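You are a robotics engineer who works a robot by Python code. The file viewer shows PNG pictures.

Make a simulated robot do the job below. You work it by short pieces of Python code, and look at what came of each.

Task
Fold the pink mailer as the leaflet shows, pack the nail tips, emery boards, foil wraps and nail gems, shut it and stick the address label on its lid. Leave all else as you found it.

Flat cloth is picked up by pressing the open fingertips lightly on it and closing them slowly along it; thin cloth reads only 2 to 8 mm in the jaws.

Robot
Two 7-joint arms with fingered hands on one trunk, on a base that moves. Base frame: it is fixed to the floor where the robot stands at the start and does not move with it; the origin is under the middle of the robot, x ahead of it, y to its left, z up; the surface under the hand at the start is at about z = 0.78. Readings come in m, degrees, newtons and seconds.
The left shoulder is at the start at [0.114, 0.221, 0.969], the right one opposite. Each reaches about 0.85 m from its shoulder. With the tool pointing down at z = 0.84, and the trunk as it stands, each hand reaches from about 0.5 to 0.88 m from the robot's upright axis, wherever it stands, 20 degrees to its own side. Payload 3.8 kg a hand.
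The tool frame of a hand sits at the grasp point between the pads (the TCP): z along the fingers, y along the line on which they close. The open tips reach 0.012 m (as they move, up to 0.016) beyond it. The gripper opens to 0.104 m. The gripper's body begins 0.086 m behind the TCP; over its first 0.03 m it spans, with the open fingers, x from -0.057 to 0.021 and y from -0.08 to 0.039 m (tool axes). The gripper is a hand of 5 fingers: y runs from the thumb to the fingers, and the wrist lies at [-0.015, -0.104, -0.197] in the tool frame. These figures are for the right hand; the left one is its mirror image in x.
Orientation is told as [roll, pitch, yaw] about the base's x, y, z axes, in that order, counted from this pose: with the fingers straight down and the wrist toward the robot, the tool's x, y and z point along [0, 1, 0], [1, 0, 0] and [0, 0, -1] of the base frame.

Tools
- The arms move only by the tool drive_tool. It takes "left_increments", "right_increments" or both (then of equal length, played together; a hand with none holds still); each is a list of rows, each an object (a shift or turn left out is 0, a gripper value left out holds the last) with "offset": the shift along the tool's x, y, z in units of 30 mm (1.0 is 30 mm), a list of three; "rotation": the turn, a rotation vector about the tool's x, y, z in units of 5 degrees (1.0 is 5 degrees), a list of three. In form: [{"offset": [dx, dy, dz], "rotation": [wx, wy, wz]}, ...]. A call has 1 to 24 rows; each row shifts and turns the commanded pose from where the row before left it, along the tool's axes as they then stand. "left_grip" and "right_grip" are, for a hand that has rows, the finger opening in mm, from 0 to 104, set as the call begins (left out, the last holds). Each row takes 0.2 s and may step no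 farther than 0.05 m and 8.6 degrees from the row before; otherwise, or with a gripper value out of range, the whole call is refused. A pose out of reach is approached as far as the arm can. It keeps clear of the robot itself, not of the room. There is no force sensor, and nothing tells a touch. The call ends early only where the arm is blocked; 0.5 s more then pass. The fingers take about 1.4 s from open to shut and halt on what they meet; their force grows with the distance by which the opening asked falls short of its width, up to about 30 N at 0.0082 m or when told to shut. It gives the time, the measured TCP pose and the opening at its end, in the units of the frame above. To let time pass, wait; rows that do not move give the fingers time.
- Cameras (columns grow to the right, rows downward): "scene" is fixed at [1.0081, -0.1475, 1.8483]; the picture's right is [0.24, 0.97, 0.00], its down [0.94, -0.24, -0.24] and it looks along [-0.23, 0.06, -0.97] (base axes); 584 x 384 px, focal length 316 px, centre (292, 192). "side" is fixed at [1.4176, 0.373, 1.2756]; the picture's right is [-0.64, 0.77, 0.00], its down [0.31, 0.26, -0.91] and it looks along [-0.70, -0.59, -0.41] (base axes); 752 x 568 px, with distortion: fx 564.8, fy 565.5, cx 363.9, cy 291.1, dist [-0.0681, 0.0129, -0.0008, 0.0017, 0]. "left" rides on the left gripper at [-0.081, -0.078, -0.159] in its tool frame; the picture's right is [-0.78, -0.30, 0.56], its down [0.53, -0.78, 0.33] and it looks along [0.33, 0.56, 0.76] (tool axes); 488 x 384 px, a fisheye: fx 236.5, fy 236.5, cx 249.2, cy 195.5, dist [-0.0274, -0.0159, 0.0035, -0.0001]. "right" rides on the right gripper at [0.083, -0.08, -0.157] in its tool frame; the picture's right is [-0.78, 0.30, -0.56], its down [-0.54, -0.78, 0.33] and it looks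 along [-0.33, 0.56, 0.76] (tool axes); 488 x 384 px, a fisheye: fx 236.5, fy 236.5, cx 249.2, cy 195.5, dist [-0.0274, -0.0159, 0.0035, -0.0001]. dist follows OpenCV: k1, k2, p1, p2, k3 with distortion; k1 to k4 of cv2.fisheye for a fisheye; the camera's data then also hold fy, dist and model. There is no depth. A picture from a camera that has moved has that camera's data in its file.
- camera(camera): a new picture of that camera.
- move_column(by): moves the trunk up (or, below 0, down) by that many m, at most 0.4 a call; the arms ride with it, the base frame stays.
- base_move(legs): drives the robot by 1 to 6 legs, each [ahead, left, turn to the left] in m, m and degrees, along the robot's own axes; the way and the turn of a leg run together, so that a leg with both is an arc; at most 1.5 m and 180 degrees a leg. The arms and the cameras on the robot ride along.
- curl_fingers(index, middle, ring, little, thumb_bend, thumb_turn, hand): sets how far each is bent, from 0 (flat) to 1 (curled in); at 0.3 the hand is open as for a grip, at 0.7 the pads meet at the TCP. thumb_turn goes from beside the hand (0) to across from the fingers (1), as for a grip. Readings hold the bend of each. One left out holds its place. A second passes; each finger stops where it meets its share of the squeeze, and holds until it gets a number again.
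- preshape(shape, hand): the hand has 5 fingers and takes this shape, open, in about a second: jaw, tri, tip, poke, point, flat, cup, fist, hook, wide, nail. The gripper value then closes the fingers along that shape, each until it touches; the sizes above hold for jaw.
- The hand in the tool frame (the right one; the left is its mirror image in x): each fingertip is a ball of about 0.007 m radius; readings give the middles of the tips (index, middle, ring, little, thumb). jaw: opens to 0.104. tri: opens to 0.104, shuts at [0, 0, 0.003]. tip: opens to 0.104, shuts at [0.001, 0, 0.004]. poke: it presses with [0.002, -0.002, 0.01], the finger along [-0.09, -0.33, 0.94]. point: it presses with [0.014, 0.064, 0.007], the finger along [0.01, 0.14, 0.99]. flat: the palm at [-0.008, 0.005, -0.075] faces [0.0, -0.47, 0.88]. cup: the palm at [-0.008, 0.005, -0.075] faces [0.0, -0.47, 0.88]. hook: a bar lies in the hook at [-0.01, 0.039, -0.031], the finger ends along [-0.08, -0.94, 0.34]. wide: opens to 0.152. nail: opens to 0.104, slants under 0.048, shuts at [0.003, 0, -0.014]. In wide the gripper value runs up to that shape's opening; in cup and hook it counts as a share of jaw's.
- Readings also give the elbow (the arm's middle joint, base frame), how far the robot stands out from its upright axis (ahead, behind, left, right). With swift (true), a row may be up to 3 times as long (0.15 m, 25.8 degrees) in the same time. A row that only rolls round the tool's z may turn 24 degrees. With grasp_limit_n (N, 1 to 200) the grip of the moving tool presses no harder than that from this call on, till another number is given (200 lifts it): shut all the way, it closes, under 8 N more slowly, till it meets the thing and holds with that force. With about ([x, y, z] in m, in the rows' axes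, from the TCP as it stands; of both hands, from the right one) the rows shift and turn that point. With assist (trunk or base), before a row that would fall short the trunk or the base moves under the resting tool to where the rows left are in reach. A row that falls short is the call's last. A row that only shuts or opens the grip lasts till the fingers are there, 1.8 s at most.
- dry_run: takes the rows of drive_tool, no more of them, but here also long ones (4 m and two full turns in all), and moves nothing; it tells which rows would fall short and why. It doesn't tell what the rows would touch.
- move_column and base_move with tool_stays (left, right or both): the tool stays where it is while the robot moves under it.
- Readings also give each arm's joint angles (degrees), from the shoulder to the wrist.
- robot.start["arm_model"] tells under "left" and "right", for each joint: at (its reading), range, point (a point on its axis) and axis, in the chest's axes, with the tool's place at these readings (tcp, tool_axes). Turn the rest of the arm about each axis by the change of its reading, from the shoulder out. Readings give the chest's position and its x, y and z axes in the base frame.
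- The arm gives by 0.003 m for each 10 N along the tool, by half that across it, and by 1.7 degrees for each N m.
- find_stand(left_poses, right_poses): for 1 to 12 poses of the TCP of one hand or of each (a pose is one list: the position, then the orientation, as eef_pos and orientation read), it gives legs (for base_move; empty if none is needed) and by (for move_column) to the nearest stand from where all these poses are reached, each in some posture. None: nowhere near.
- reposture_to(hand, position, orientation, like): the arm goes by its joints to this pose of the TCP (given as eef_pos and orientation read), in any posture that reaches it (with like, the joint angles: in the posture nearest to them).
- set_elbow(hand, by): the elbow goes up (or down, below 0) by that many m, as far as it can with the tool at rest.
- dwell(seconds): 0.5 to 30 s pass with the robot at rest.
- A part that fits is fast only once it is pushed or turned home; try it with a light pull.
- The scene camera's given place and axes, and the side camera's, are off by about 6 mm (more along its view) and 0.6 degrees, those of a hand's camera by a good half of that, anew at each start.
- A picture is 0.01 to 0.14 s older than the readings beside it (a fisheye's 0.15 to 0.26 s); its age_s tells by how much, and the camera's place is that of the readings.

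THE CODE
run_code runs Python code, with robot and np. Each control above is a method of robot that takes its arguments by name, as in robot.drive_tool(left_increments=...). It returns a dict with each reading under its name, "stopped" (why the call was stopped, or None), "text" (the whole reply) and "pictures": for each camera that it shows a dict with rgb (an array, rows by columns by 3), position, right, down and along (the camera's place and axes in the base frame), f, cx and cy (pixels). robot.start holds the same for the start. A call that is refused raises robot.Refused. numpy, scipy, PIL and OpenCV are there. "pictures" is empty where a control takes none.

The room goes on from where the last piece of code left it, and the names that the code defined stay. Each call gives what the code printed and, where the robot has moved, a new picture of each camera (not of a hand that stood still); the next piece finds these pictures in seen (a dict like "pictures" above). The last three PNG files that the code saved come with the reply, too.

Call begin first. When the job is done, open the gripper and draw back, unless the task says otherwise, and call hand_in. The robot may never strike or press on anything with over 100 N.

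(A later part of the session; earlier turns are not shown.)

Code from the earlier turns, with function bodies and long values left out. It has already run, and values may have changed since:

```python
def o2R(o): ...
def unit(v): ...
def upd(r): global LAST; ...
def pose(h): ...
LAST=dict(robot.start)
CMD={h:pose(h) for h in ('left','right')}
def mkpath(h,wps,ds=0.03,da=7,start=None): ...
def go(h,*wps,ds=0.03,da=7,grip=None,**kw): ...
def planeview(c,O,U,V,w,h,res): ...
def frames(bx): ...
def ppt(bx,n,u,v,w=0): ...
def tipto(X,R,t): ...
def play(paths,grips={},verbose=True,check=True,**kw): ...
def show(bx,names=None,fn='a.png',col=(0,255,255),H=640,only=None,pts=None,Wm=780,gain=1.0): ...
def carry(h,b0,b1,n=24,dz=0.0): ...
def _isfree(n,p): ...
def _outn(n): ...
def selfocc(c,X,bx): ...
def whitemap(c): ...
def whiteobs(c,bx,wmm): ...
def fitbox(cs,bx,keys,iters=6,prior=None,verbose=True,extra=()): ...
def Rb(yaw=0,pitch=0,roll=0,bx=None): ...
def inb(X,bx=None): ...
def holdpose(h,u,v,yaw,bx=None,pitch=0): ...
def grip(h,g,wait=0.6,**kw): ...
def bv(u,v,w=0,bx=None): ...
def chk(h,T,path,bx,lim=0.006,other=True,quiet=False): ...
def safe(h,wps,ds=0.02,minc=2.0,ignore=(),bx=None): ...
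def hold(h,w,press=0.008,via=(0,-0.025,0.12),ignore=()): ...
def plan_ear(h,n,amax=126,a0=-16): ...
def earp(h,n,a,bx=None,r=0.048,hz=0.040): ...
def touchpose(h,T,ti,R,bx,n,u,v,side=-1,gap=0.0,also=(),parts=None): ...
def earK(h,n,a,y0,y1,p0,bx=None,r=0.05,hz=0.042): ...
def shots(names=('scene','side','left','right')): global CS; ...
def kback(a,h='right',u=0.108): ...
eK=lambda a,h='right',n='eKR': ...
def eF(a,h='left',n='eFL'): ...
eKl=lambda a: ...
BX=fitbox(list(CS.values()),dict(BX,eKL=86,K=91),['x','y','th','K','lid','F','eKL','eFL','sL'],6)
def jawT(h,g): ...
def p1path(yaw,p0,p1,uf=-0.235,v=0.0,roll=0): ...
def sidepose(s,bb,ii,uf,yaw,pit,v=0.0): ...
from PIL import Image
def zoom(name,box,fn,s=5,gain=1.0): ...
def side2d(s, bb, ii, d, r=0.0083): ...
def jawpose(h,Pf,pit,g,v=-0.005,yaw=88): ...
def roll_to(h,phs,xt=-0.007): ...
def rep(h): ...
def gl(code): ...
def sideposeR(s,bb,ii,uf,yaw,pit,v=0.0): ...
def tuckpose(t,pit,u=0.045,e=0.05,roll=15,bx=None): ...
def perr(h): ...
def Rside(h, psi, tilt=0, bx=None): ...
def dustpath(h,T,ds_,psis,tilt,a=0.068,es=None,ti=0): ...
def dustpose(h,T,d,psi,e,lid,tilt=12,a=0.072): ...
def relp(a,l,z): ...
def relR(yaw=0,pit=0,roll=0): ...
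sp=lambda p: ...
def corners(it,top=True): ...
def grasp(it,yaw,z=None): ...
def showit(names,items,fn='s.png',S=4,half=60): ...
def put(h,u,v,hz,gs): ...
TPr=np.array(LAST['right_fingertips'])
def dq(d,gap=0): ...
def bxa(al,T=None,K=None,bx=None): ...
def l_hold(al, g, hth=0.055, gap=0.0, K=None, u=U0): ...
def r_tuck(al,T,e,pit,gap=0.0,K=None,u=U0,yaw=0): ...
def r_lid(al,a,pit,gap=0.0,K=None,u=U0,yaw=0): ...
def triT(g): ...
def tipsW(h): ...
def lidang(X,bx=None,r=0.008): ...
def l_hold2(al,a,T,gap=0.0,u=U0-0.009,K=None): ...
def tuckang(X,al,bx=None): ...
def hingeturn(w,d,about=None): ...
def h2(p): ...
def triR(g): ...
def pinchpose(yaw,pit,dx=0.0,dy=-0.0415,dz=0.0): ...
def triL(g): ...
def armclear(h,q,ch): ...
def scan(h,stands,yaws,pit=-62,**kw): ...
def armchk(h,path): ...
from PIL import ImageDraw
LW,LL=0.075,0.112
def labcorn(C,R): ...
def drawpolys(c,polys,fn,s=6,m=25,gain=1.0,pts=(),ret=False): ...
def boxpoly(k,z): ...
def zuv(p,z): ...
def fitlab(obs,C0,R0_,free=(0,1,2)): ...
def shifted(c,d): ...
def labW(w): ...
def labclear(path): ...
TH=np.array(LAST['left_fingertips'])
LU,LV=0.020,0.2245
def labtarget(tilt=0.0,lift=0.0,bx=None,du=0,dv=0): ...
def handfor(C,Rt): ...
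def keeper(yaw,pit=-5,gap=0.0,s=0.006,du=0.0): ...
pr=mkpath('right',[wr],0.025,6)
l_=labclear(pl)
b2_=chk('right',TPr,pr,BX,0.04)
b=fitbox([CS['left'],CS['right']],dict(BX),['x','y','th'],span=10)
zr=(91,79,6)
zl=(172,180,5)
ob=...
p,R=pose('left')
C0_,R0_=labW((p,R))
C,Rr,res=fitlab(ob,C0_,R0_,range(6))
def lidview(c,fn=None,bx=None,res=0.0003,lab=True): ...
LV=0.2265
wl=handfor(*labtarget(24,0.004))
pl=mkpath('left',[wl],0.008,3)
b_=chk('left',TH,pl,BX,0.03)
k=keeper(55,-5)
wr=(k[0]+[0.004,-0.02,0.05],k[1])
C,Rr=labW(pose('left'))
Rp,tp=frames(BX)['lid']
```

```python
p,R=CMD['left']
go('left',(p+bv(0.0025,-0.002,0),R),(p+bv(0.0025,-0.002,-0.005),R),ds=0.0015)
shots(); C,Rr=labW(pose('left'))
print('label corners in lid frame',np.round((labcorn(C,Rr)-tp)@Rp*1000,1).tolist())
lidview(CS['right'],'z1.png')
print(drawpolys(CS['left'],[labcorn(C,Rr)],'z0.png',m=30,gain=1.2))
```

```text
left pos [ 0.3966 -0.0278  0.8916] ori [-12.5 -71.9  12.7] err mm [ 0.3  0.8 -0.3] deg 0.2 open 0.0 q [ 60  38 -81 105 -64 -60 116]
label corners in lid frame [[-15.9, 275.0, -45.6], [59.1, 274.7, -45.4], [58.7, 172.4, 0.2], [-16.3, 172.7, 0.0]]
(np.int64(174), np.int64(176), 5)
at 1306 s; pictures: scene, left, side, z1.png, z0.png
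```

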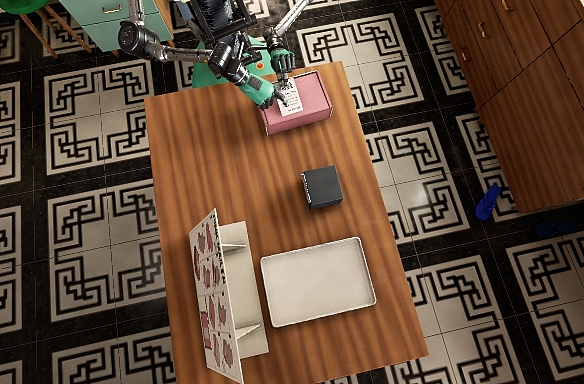

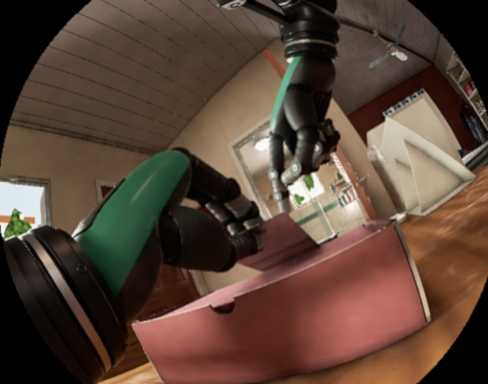

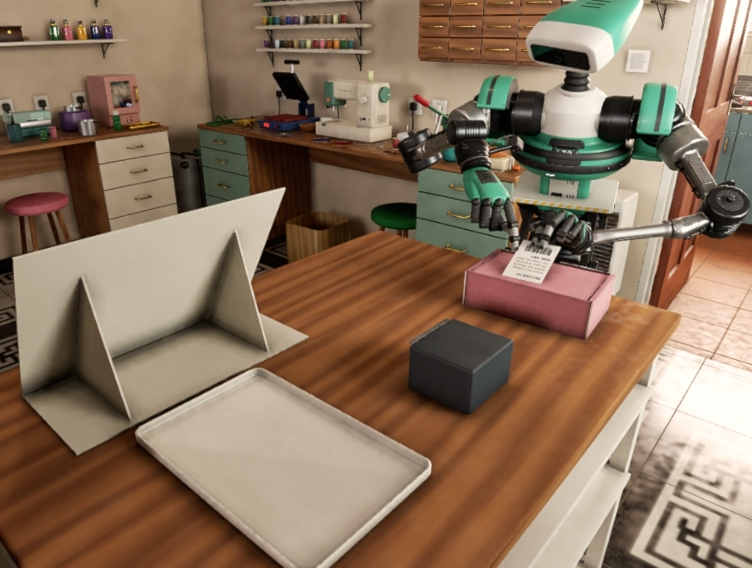

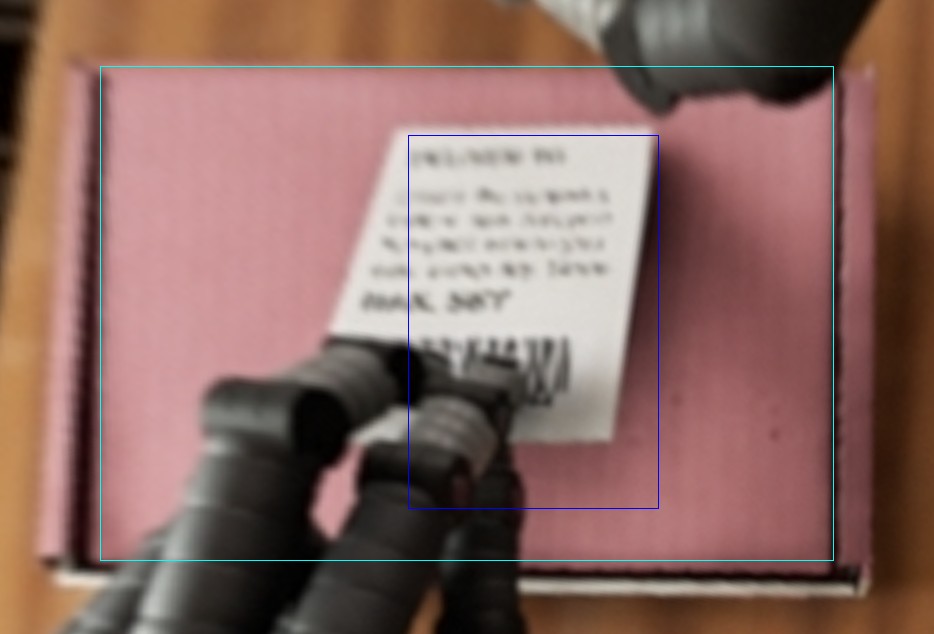

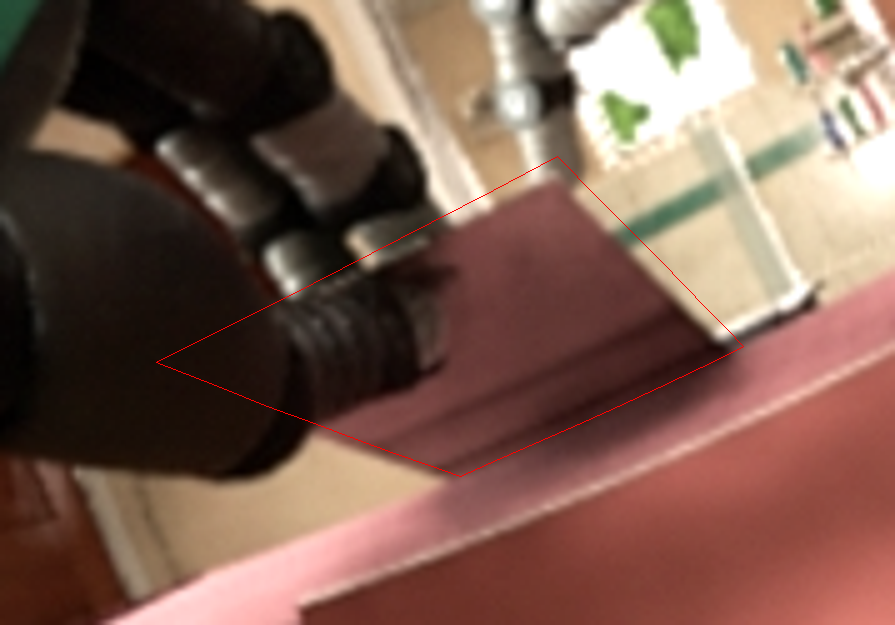

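```python
p,R=CMD['left']
go('left',(p+bv(0.001,-0.0005,-0.0015),R),ds=0.001)
def keep(h,s=0.0055,du=0.0,yaw=55,pit=-5):
    return tipto(ppt(BX,'lid',LU+du,LV-LL/2+s,-(0.0013+h)),o2R([0,pit,yaw]),TPr[0])
pr=mkpath('right',[keep(0.03),keep(0.016)],0.008); chk('right',TPr,pr,BX,0.015); play({'right':pr})
upd(robot.dwell(seconds=0.5)); print('tip',np.round((tipsW('right')[0]-tp)@Rp*1000,1))
go('right',keep(0.0095),ds=0.002)
shots(); print('tip',np.round((tipsW('right')[0]-tp)@Rp*1000,1),perr('right'),perr('left'))
lidview(CS['right'],'z1.png'); zoom('side',(470,190,620,320),'z0.png',6,1.1); zoom('left',(200,170,380,310),'z2.png',5,1.3)
```

```text
left pos [ 0.3966 -0.0298  0.8897] ori [-12.4 -71.9  12.7] err mm [ 0.7 -0.1 -0.7] deg 0.3 open 0.0 q [ 60  38 -81 105 -64 -60 116]
right 7 clear {'lid': ('index3', 9.3, 6)} ik 0.0000 marg 49
  right pos [ 0.4621 -0.0747  0.8671] ori [ 0.  -4.9 54.9] err mm [0.  2.3 0.5] deg 0.1 open 0.0002 q [ 79  26 -58  78  62 -63   2]
tip [ 17.4 175.6 -18.8]
  right pos [ 0.4629 -0.0744  0.8606] ori [ 0.  -5.  54.9] err mm [0.6 2.6 0.5] deg 0.1 open 0.0002 q [ 78  25 -58  77  62 -62   2]
tip [ 17.1 175.1 -12.1] [0.4555 2.587  0.5153] [ 0.6687 -0.1178 -0.85  ]
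at 1311 s; pictures: scene, right, side, z1.png, z0.png, z2.png
```

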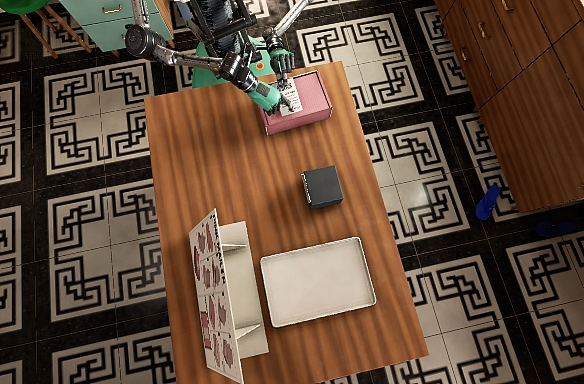

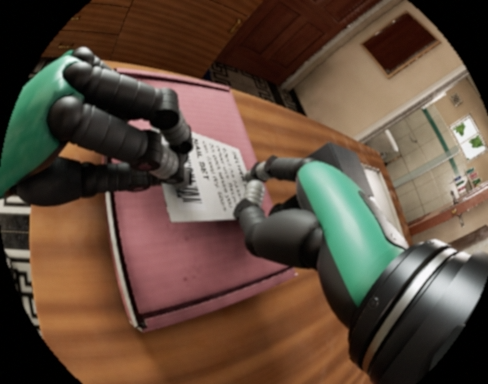

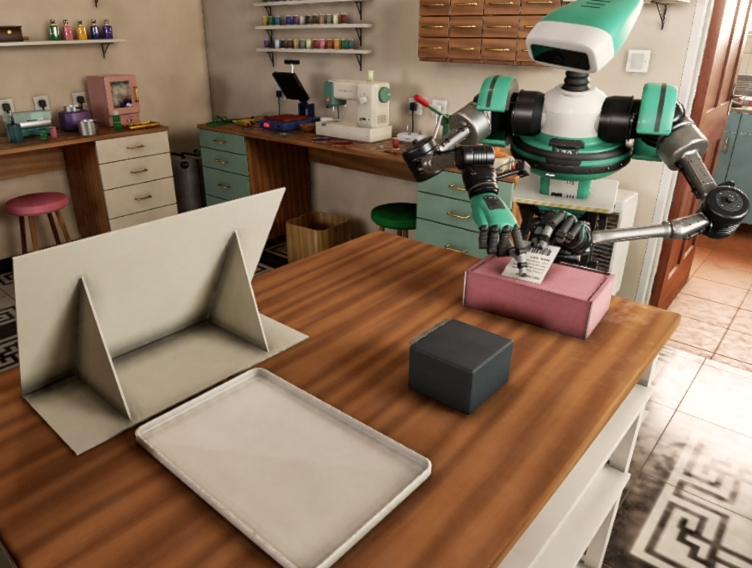

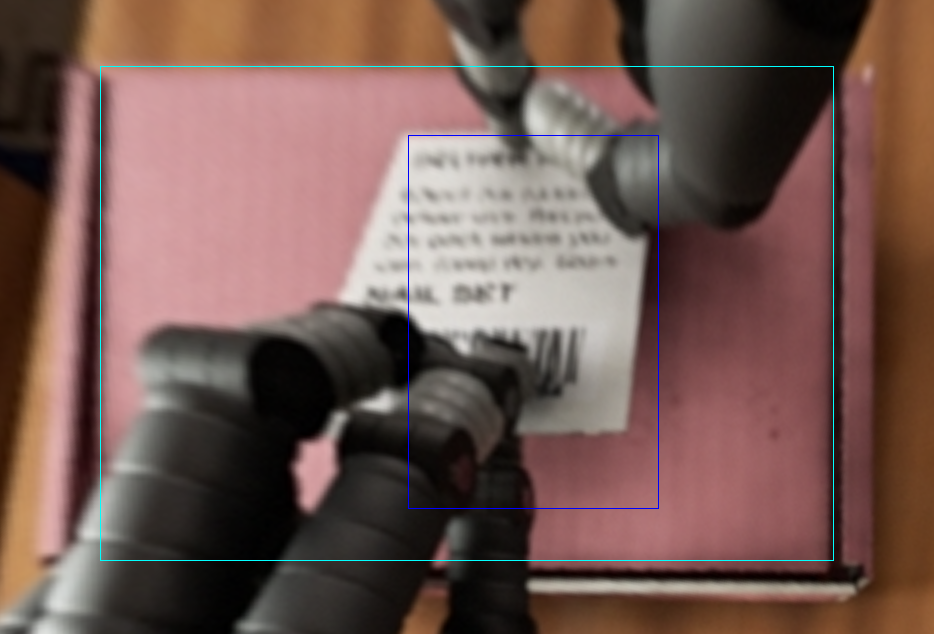

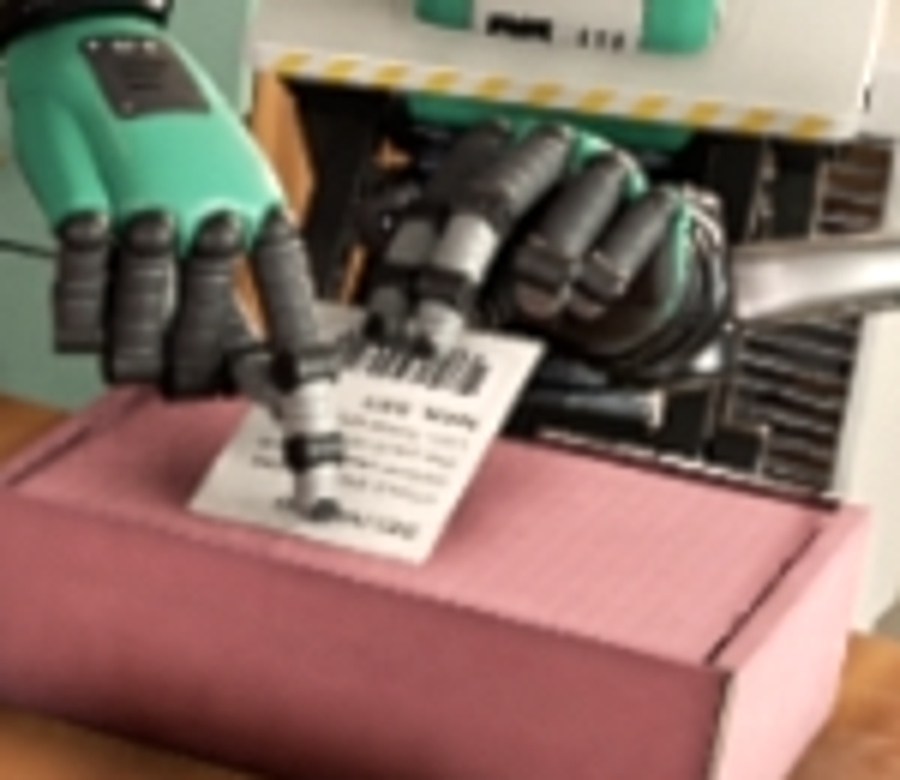

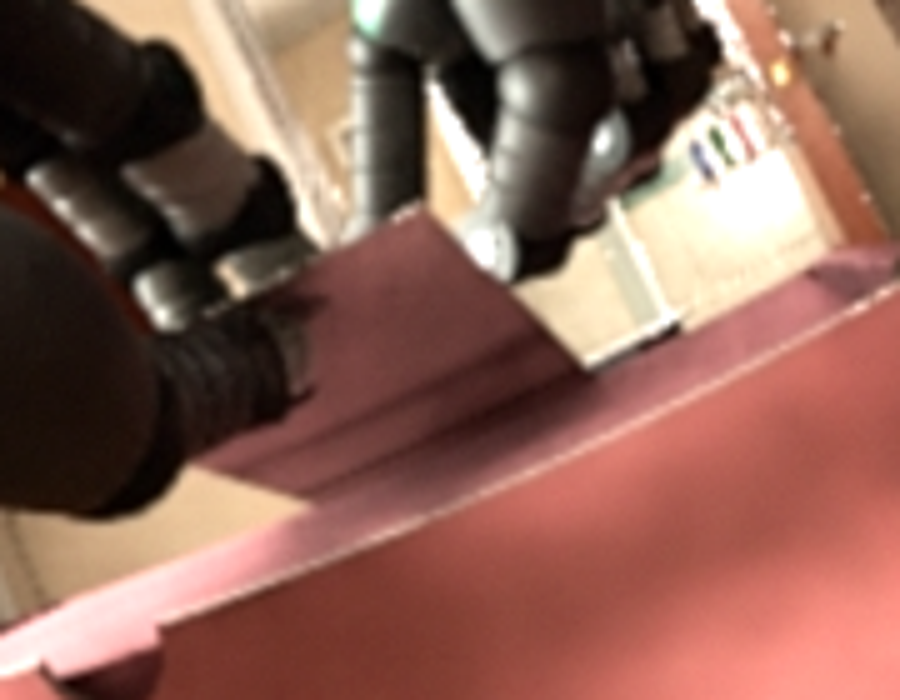

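```python
go('right',keep(0.007,s=0.0065,du=0.001),ds=0.001)
upd(robot.dwell(seconds=0.5)); print('tip',np.round((tipsW('right')[0]-tp)@Rp*1000,1),perr('right'),LAST['right_fingertips'][0])
grip('left',12,0.6)
shots(); print('tip',np.round((tipsW('right')[0]-tp)@Rp*1000,1),perr('right'),perr('left')); print('left tips',np.round((tipsW('left')[[0,1,4]]-tp)@Rp*1000,1).tolist())
lidview(CS['right'],'z1.png'); zoom('side',(470,190,620,320),'z0.png',6,1.1); zoom('left',(200,170,380,310),'z2.png',5,1.3)
```

```text
right pos [ 0.4626 -0.0766  0.8587] ori [-0.1 -5.2 54.7] err mm [1.1 1.5 1.2] deg 0.4 open 0.0002 q [ 78  26 -58  78  61 -62   2]
tip [ 19.5 175.9  -9.9] [1.061  1.5562 1.2565] [0.0141, 0.0626, 0.0006]
left opening 0.0131 [[-0.0085, 0.0128, 0.0039], [0.0089, 0.0134, 0.0031], [0.0254, -0.0073, -0.0546], [0.0357, -0.0077, -0.0614], [0.0008, -0.014, 0.0026]]
tip [ 19.2 176.4 -11. ] [0.961  1.5562 1.1565] [ 0.4687 -0.1178 -0.75  ]
left tips [[32.8, 258.4, -51.0], [15.4, 257.9, -50.7], [24.6, 268.4, -25.7]]
at 1315 s; pictures: scene, left, side, z1.png, z0.png, z2.png
```

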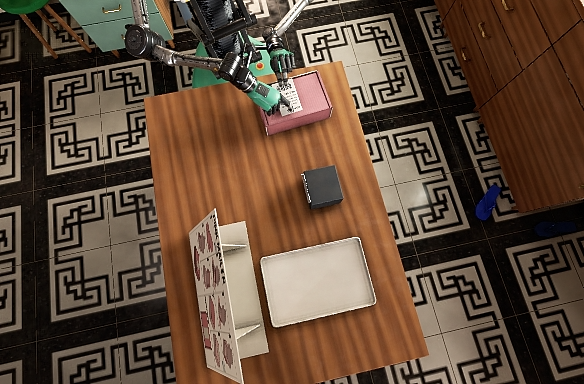

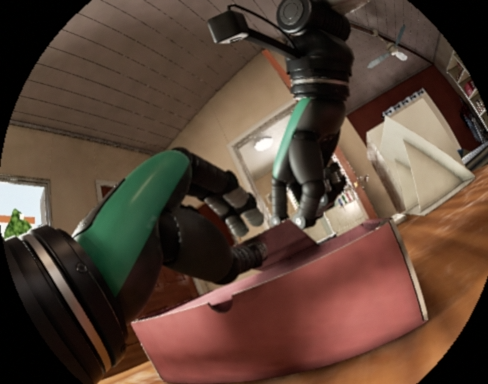

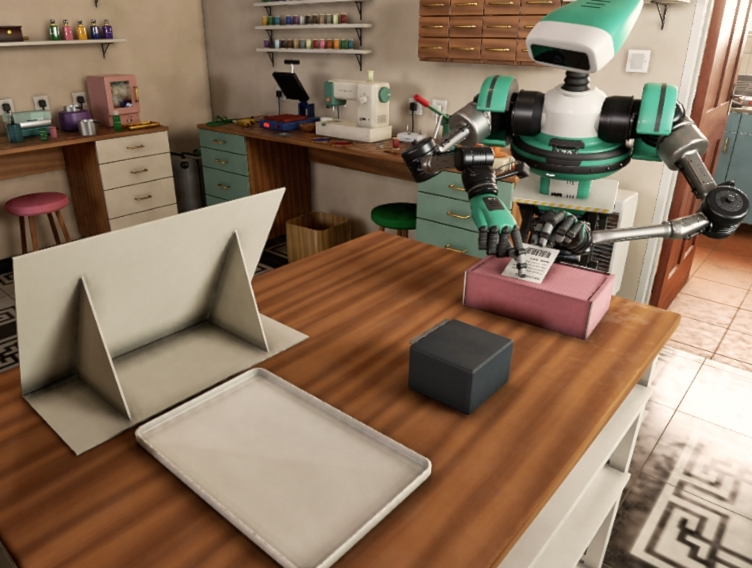

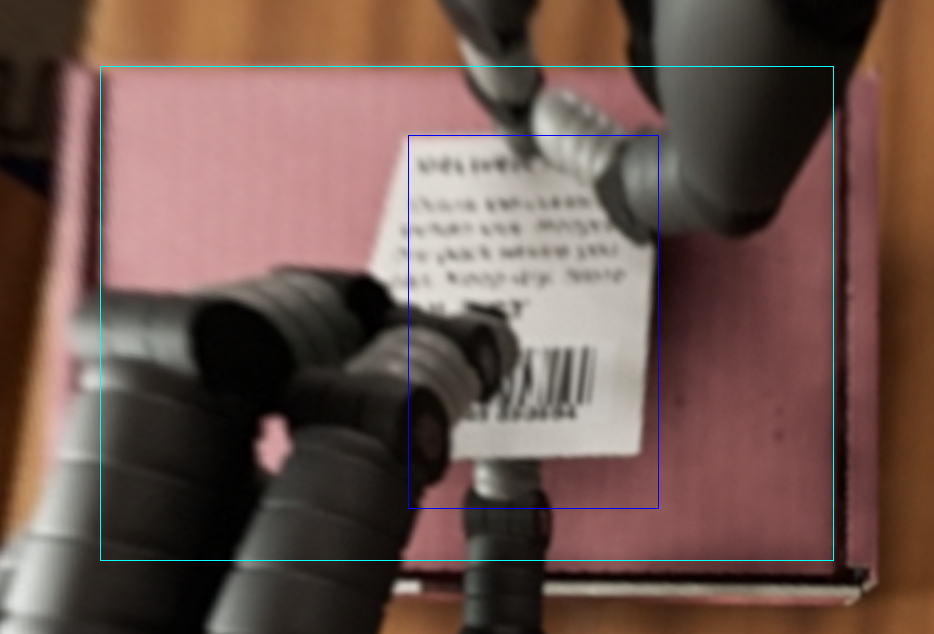

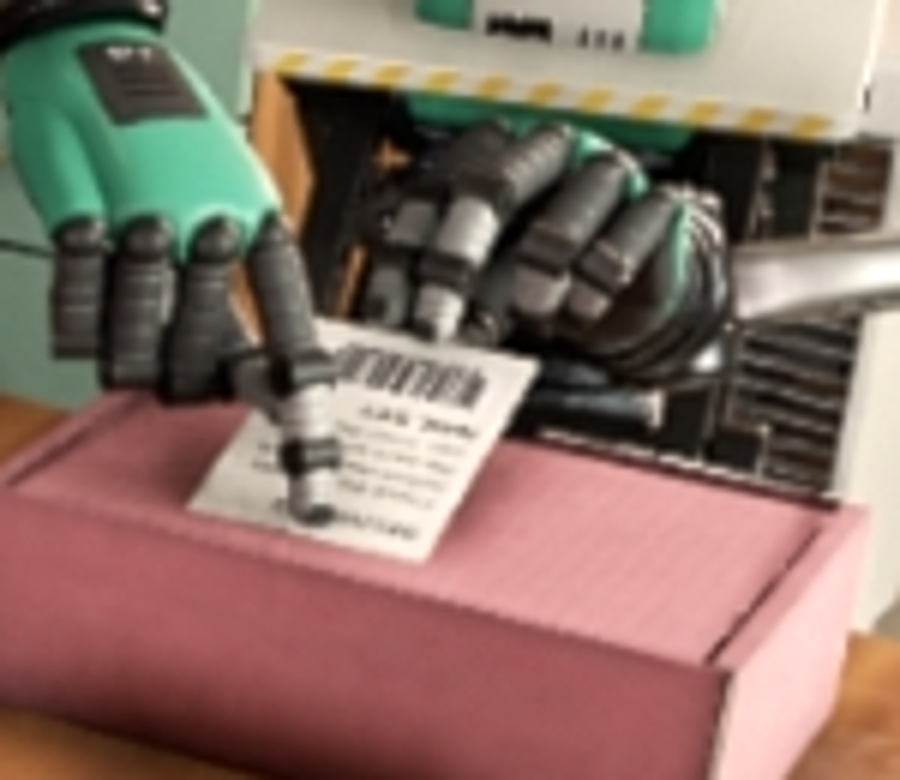

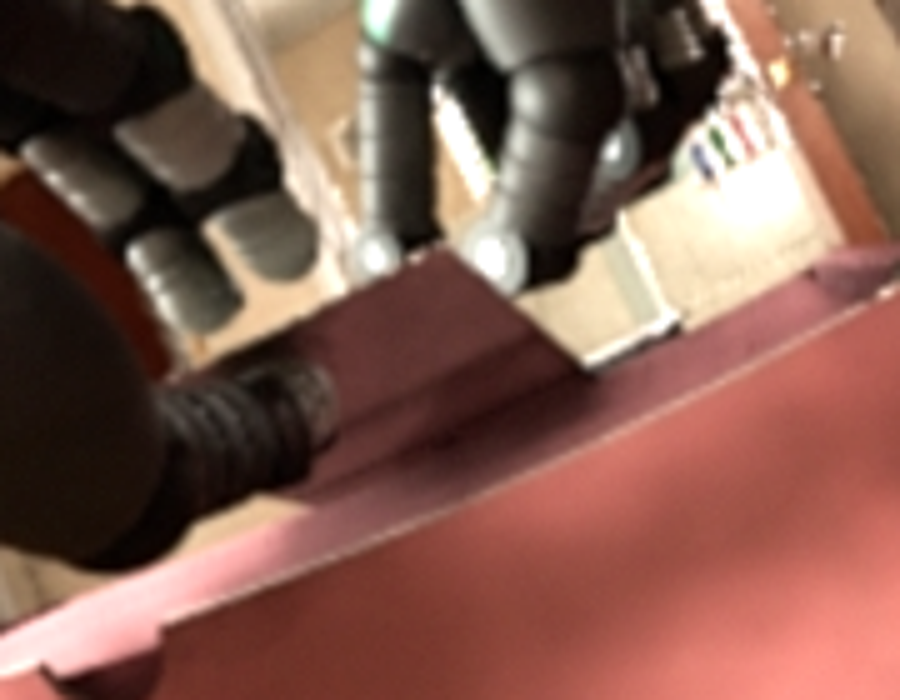

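```python
go('right',keep(0.005,s=0.007,du=0.001),ds=0.001)
upd(robot.dwell(seconds=0.5)); print('tip',np.round((tipsW('right')[0]-tp)@Rp*1000,1),perr('right'),LAST['right_fingertips'][0])
p,R=CMD['left']
pl=mkpath('left',[(p+bv(0,-0.010,0),R),(p+bv(0,-0.024,0.001),R)],0.002)
chk('left',LAST['left_fingertips'],pl,BX,0.02,other=False)
play({'left':pl})
shots(); print('tip',np.round((tipsW('right')[0]-tp)@Rp*1000,1),perr('right'),perr('left'))
lidview(CS['right'],'z1.png'); zoom('side',(470,190,620,320),'z0.png',6,1.1); zoom('left',(200,170,380,310),'z2.png',5,1.3)
```

```text
right pos [ 0.4617 -0.0767  0.8555] ori [-0.1 -5.2 54.8] err mm [ 0.6  1.4 -0. ] deg 0.3 open 0.0962 q [ 78  26 -58  78  61 -62   2]
tip [ 19.1 176.3  -8.3] [0.6719 1.4898 0.3764] [0.0142, 0.0633, -0.0003]
left 13 clear {'F': ('thumb2', 8.3, 4), 'lid': ('thumb2', 14.1, 0), 'T': ('thumb2', 14.4, 3)} ik 0.0000 marg 34
  left pos [ 0.3715 -0.0299  0.8897] ori [-12.4 -71.9  12.7] err mm [-0.5  1.7 -1.7] deg 0.3 open 0.0132 q [ 58  40 -81 110 -65 -62 114]
tip [ 19.8 177.5  -7.3] [ 0.4719  1.1898 -0.5236] [-0.5111  1.5383 -1.75  ]
at 1320 s; pictures: scene, right, left, side, z1.png, z0.png, z2.png
```

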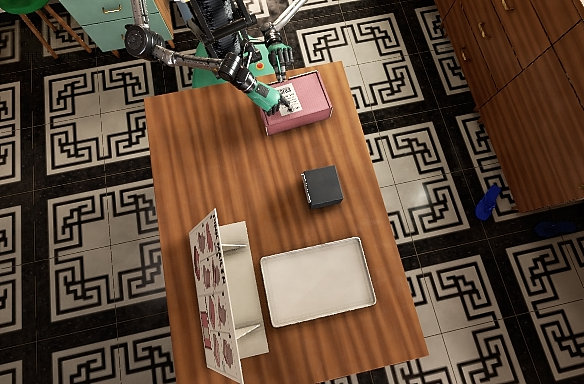

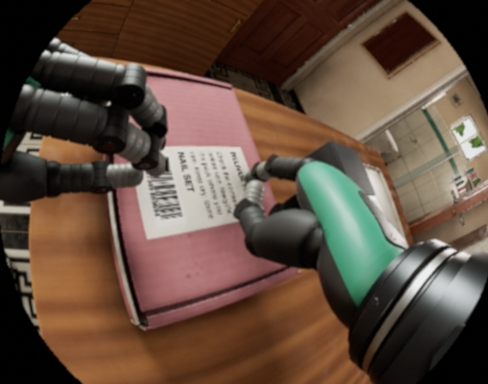

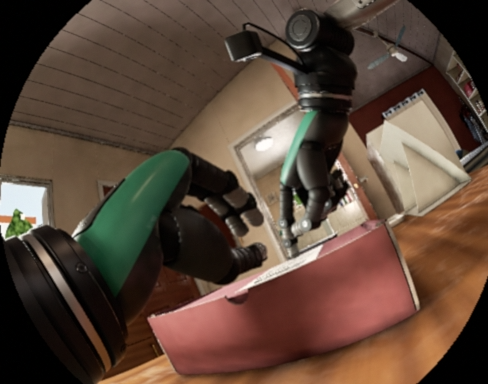

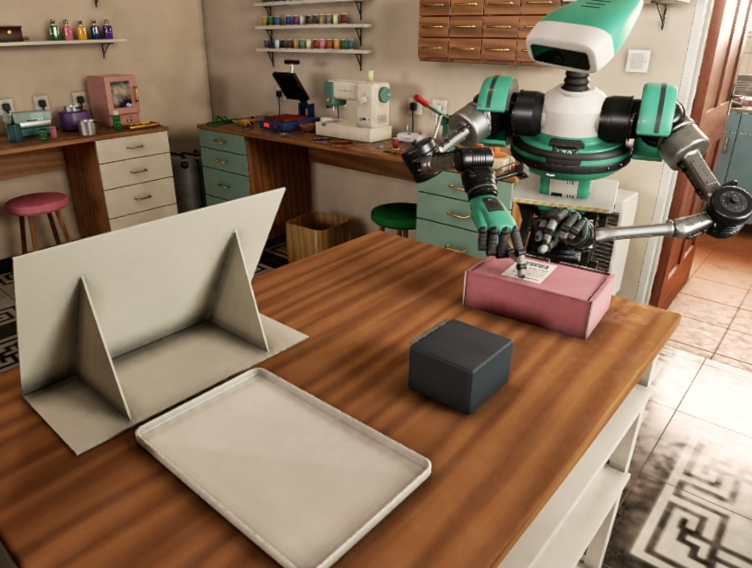

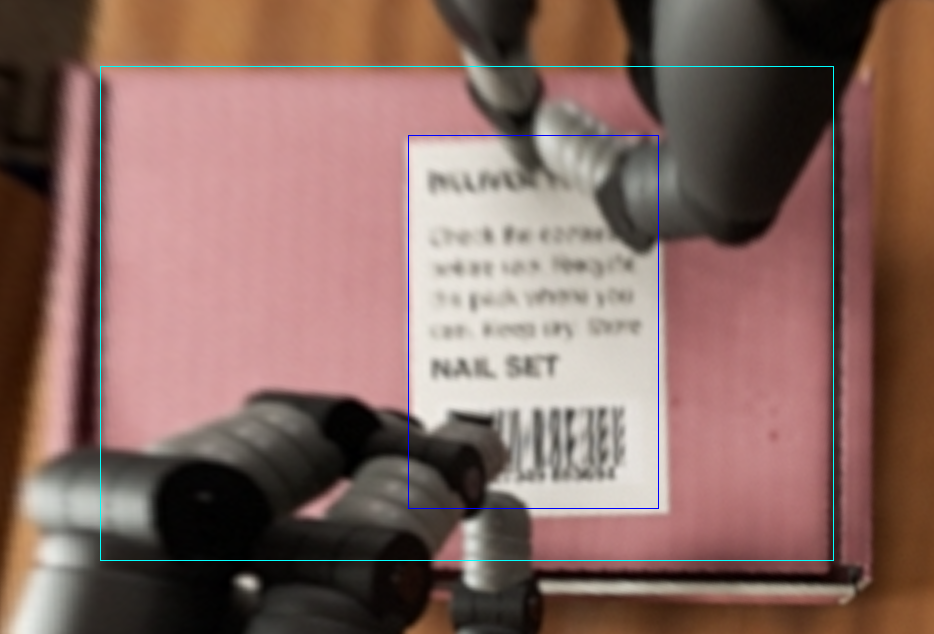

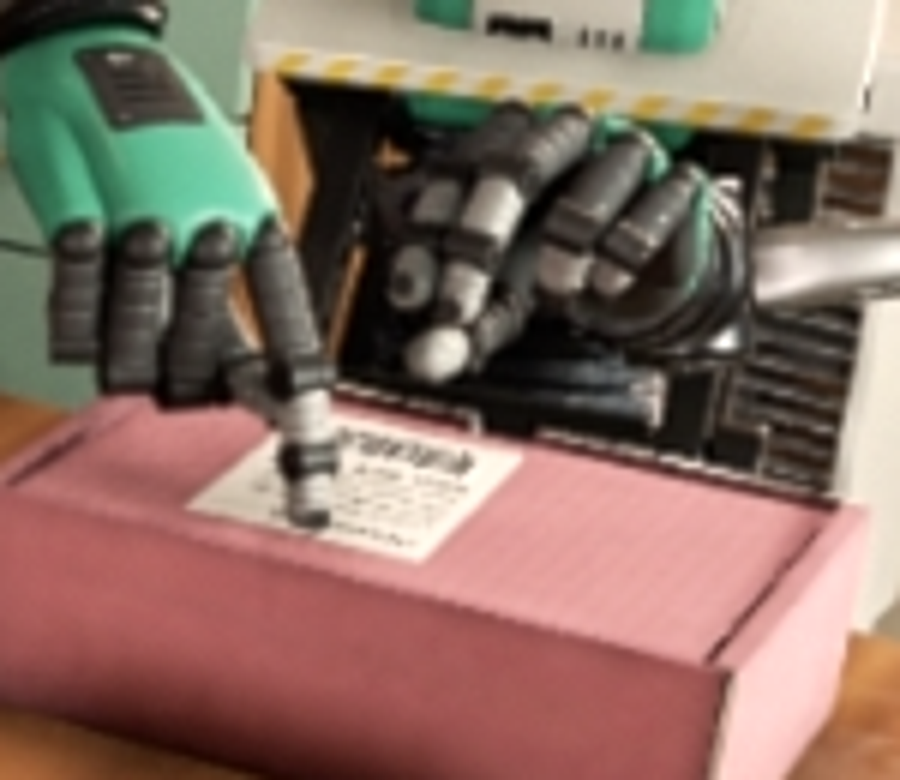

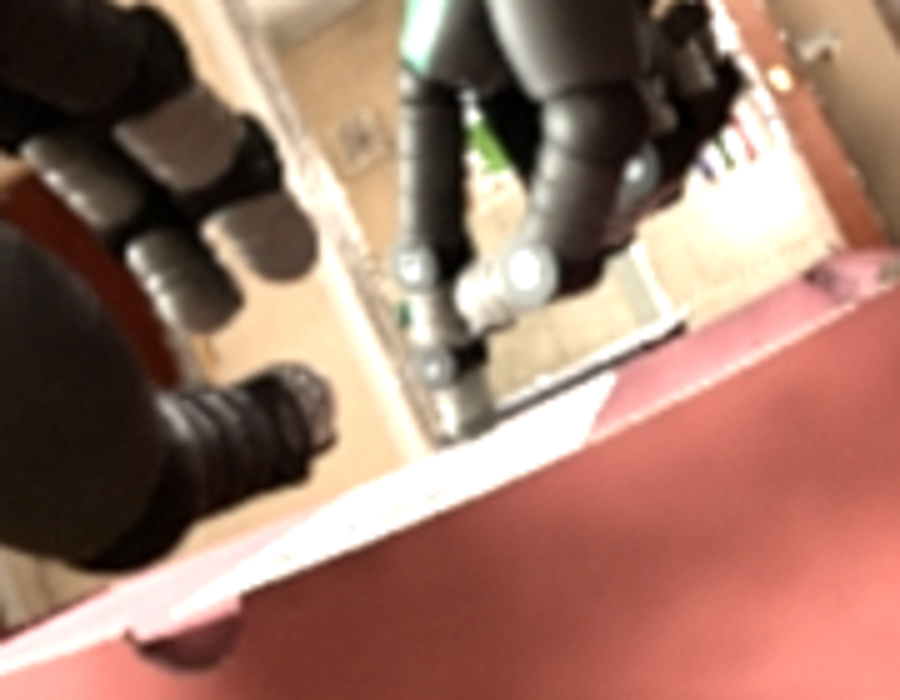

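```python
p,R=CMD['left']
safe('left',[(p+bv(0,-0.03,0.012),R),(p+bv(-0.07,-0.06,0.05),o2R([0,-55,-5]))],0.015,minc=5,ignore=('other',))
def ppose(du,dv,h,yaw=55,pit=-5):
    return tipto(ppt(BX,'lid',LU+du,LV+dv,-(0.0013+h)),o2R([0,pit,yaw]),TPr[0])
def ez(n=3):
    es=[]
    for _ in range(n):
        upd(robot.dwell(seconds=0.5)); es.append(perr('right')[2])
    return np.mean(es)
for h in (0.004,0.003,0.002,0.001,0.0,-0.001):
    go('right',keep(h,s=0.007,du=0.001),ds=0.001,verbose=False); e=ez(2)
    print(h,'ez %.1f'%e,'tip',np.round((tipsW('right')[0]-tp)@Rp*1000,1),LAST['right_fingertips'][0])
    if e>2.8: break
shots(); lidview(CS['right'],'z1.png'); zoom('side',(450,190,620,345),'z0.png',5,1.1)
```

```text
left 9 clear {} ik 0.0000 marg 9
  left pos [0.3054 0.0346 0.942 ] ori [ -0.4 -54.9  -4.8] err mm [-1.1  1.4  0.6] deg 0.3 open 0.0132 q [ 68  69 -77 136 -30 -47  99]
0.004 ez -0.2 tip [ 20.4 177.   -6.9] [0.0137, 0.0622, -0.0015]
0.003 ez 2.4 tip [ 19.5 177.9  -7.5] [0.0144, 0.0622, 0.0009]
0.002 ez 2.5 tip [ 19.1 178.4  -6.1] [0.0146, 0.0624, 0.0003]
0.001 ez 2.4 tip [ 18.7 178.1  -5.9] [0.0146, 0.0624, 0.0003]
0.0 ez 3.2 tip [ 19.2 178.7  -6.1] [0.0146, 0.0624, 0.0003]
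at 1330 s; pictures: scene, right, left, side, z1.png, z0.png
```

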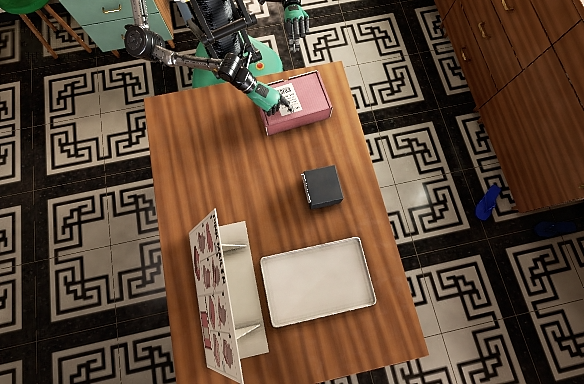

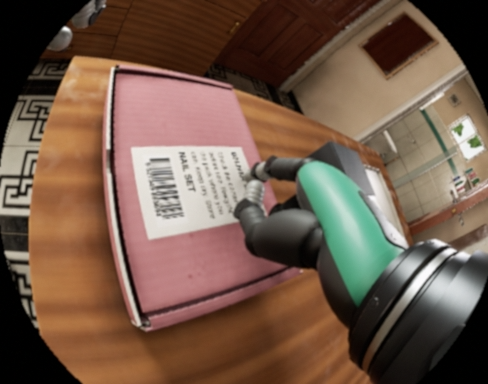

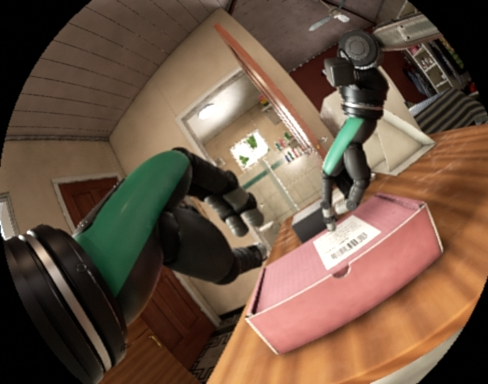

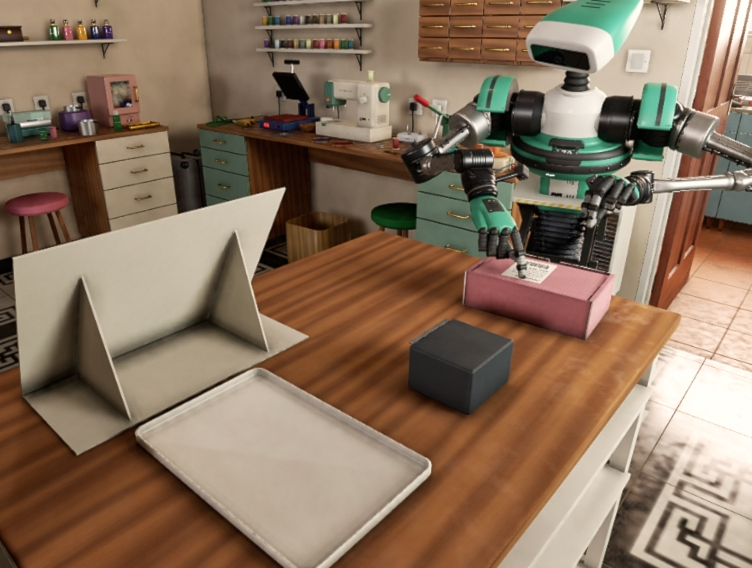

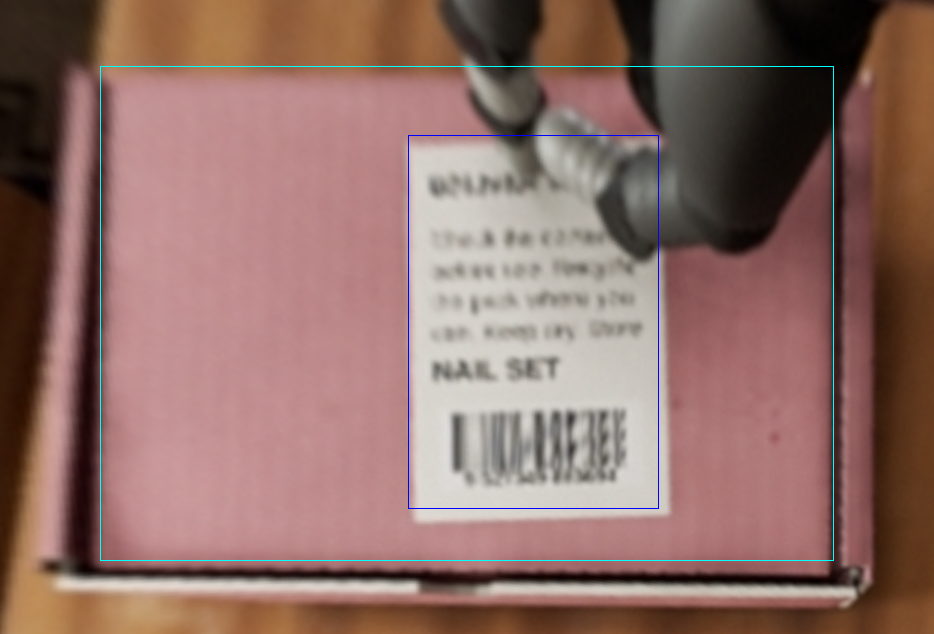

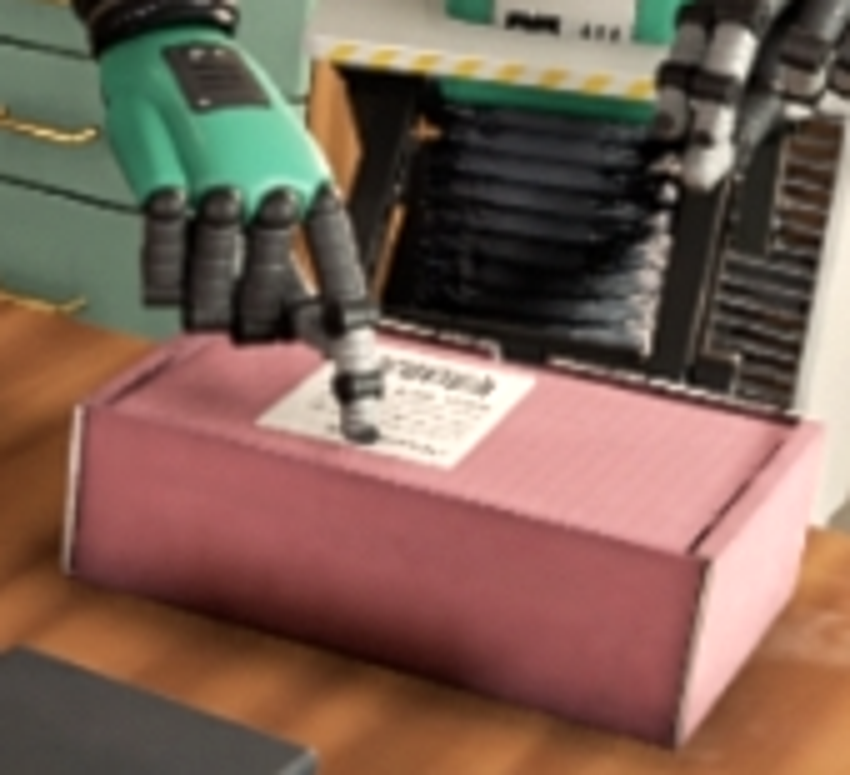

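```python
def press(du,dv,hmin=-0.003,h0=0.005,lim=2.6,hold=1.0):
    p,R=CMD['right']
    go('right',(p+[0,0,0.016],R),ppose(du,dv,0.016),ppose(du,dv,h0+0.003),ds=0.012,verbose=False)
    e0=ez(1); log=[]
    for h in np.arange(h0,hmin-1e-6,-0.0013):
        go('right',ppose(du,dv,h),ds=0.002,verbose=False); e=ez(1)-e0; log.append((round(h*1000,1),round(e,1)))
        if e>lim: break
    upd(robot.dwell(seconds=hold))
    print('press',du,dv,'e0 %.1f'%e0,log,'tip',np.round((tipsW('right')[0]-tp)@Rp*1000,1))
press(0.001,0.002)
shots(); lidview(CS['right'],'z1.png'); zoom('side',(450,190,620,345),'z0.png',5,1.1)
```

```text
press 0.001 0.002 e0 0.9 [(np.float64(5.0), np.float64(-0.1)), (np.float64(3.7), np.float64(-0.4)), (np.float64(2.4), np.float64(0.8)), (np.float64(1.1), np.float64(1.6)), (np.float64(-0.2), np.float64(3.7))] tip [ 18.1 228.5  -7.5]
at 1340 s; pictures: scene, right, side, z1.png, z0.png
```

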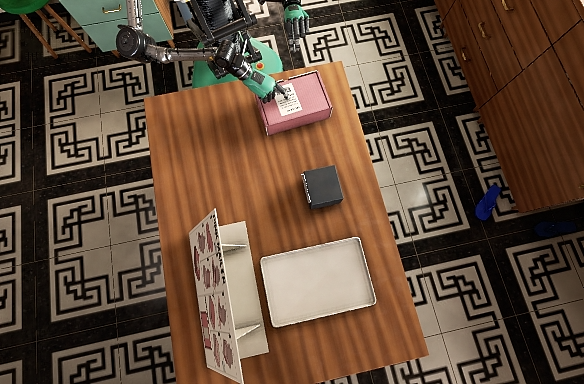

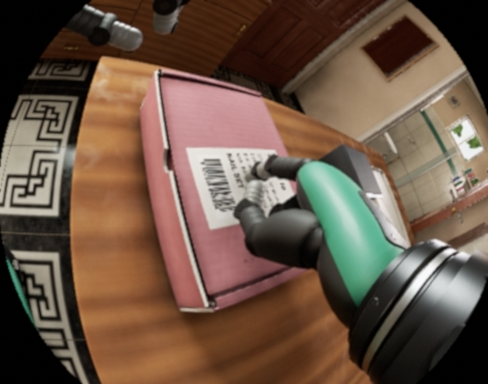

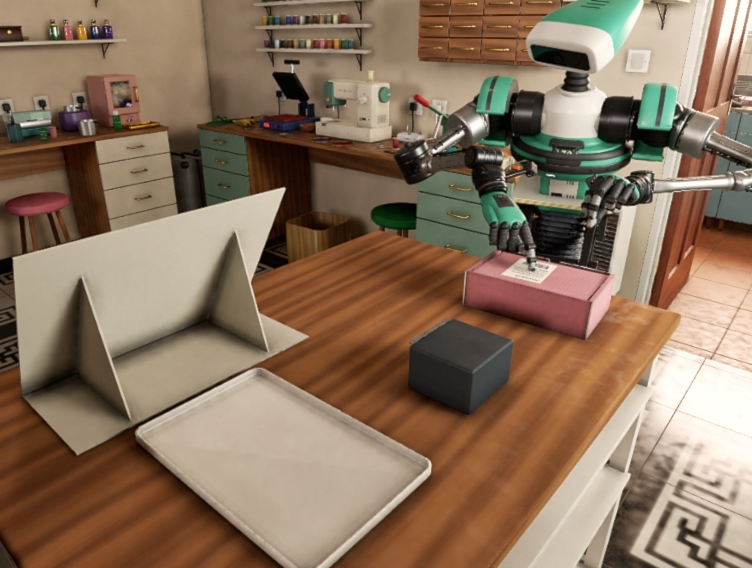

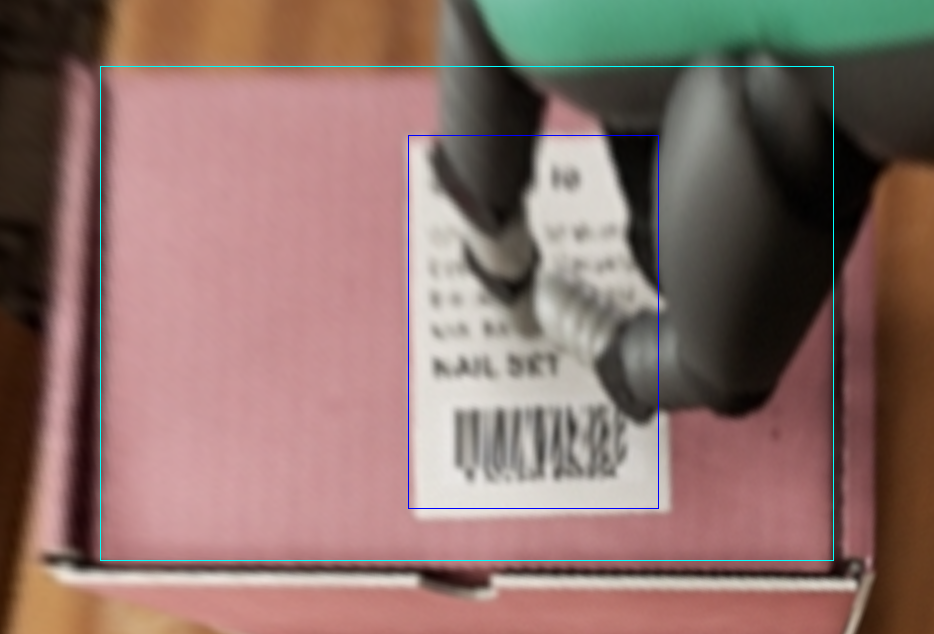

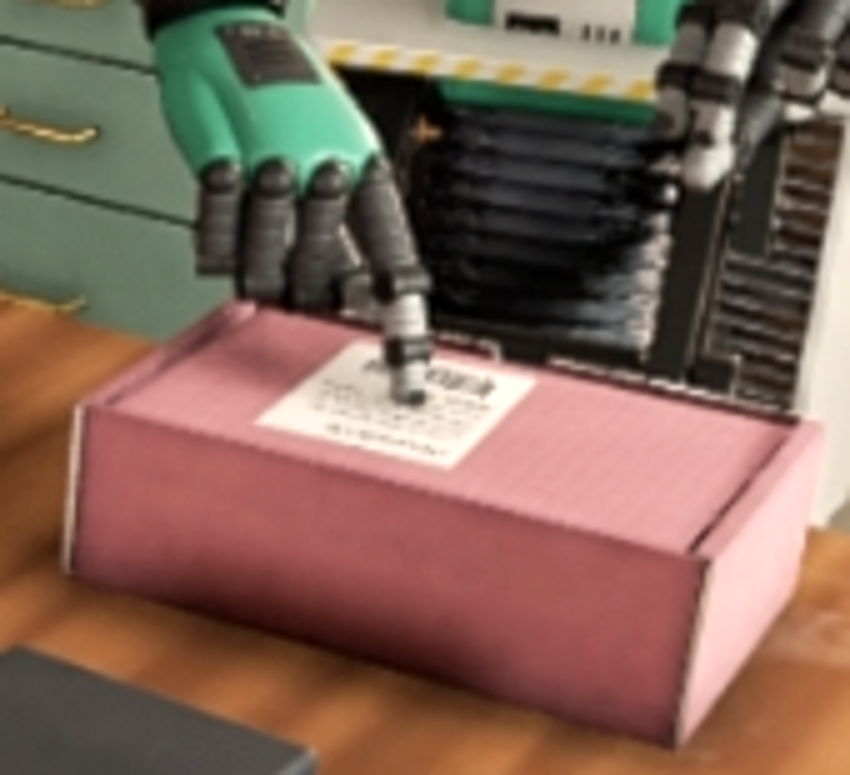

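```python
def press(du,dv,hmin=-0.003,h0=0.0035,lim=2.6,hold=0.7):
    p,R=CMD['right']
    go('right',(p+[0,0,0.016],R),ppose(du,dv,0.016),ppose(du,dv,0.009),ds=0.012,verbose=False)
    e0=ez(1); log=[]
    for h in np.arange(h0,hmin-1e-6,-0.0013):
        go('right',ppose(du,dv,h),ds=0.002,verbose=False); e=ez(1)-e0; log.append(float(round(e,1)))
        if e>lim: break
    upd(robot.dwell(seconds=hold))
    print('press',du,dv,'e0 %.1f'%e0,log,'h %.1f'%(h*1000),'tip',np.round((tipsW('right')[0]-tp)@Rp*1000,1))
for du,dv in [(0.004,0.028),(0.005,0.047),(-0.022,0.047),(-0.022,0.018),(-0.024,-0.014),(-0.024,-0.043),(0.003,-0.025),(0.029,-0.044),(0.030,-0.015),(0.031,0.017),(0.031,0.046)]:
    press(du,dv)
p,R=CMD['right']; go('right',(p+[0,0,0.02],R),(p+[0.0,-0.04,0.09],R),ds=0.015)
shots(); lidview(CS['right'],'z1.png'); zoom('side',(450,190,620,345),'z0.png',5,1.1)
```

```text
press 0.004 0.028 e0 0.7 [0.6, 1.5, 1.5, 2.8] h -0.4 tip [ 21.2 253.3  -6.6]
press 0.005 0.047 e0 -0.5 [2.4, 1.9, 4.5] h 0.9 tip [ 23.2 273.7  -8.6]
press -0.022 0.047 e0 -0.9 [2.6, 3.4] h 2.2 tip [ -4.4 273.   -7.6]
press -0.022 0.018 e0 0.3 [1.5, 1.2, 2.4, 3.4] h -0.4 tip [ -4.  242.7  -7.1]
press -0.024 -0.014 e0 0.5 [0.7, 2.7] h 2.2 tip [ -7.  212.6  -8.4]
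press -0.024 -0.043 e0 0.7 [0.7, -0.7, 2.6, 3.1] h -0.4 tip [ -6.3 183.3  -6. ]
press 0.003 -0.025 e0 0.3 [2.5, 1.5, 4.3] h 0.9 tip [ 22.1 201.3  -7.9]
press 0.029 -0.044 e0 0.6 [1.0, 2.3, 3.3] h 0.9 tip [ 47.8 181.   -7.6]
press 0.03 -0.015 e0 0.7 [1.2, 1.7, 1.9, 3.5] h -0.4 tip [ 47.8 211.5  -6.3]
press 0.031 0.017 e0 1.9 [0.1, 1.2, 1.5, 2.9] h -0.4 tip [ 47.4 243.8  -7.8]
press 0.031 0.046 e0 0.9 [0.8, 0.9, 2.2, 3.2] h -0.4 tip [ 49.  272.5  -6.8]
  right pos [ 0.3682 -0.1543  0.9365] ori [-0.1 -4.9 54.8] err mm [-1.   1.4  0.5] deg 0.3 open 0.0958 q [ 77  46 -51 110  68 -73  15]
at 1416 s; pictures: scene, right, side, z1.png, z0.png
```

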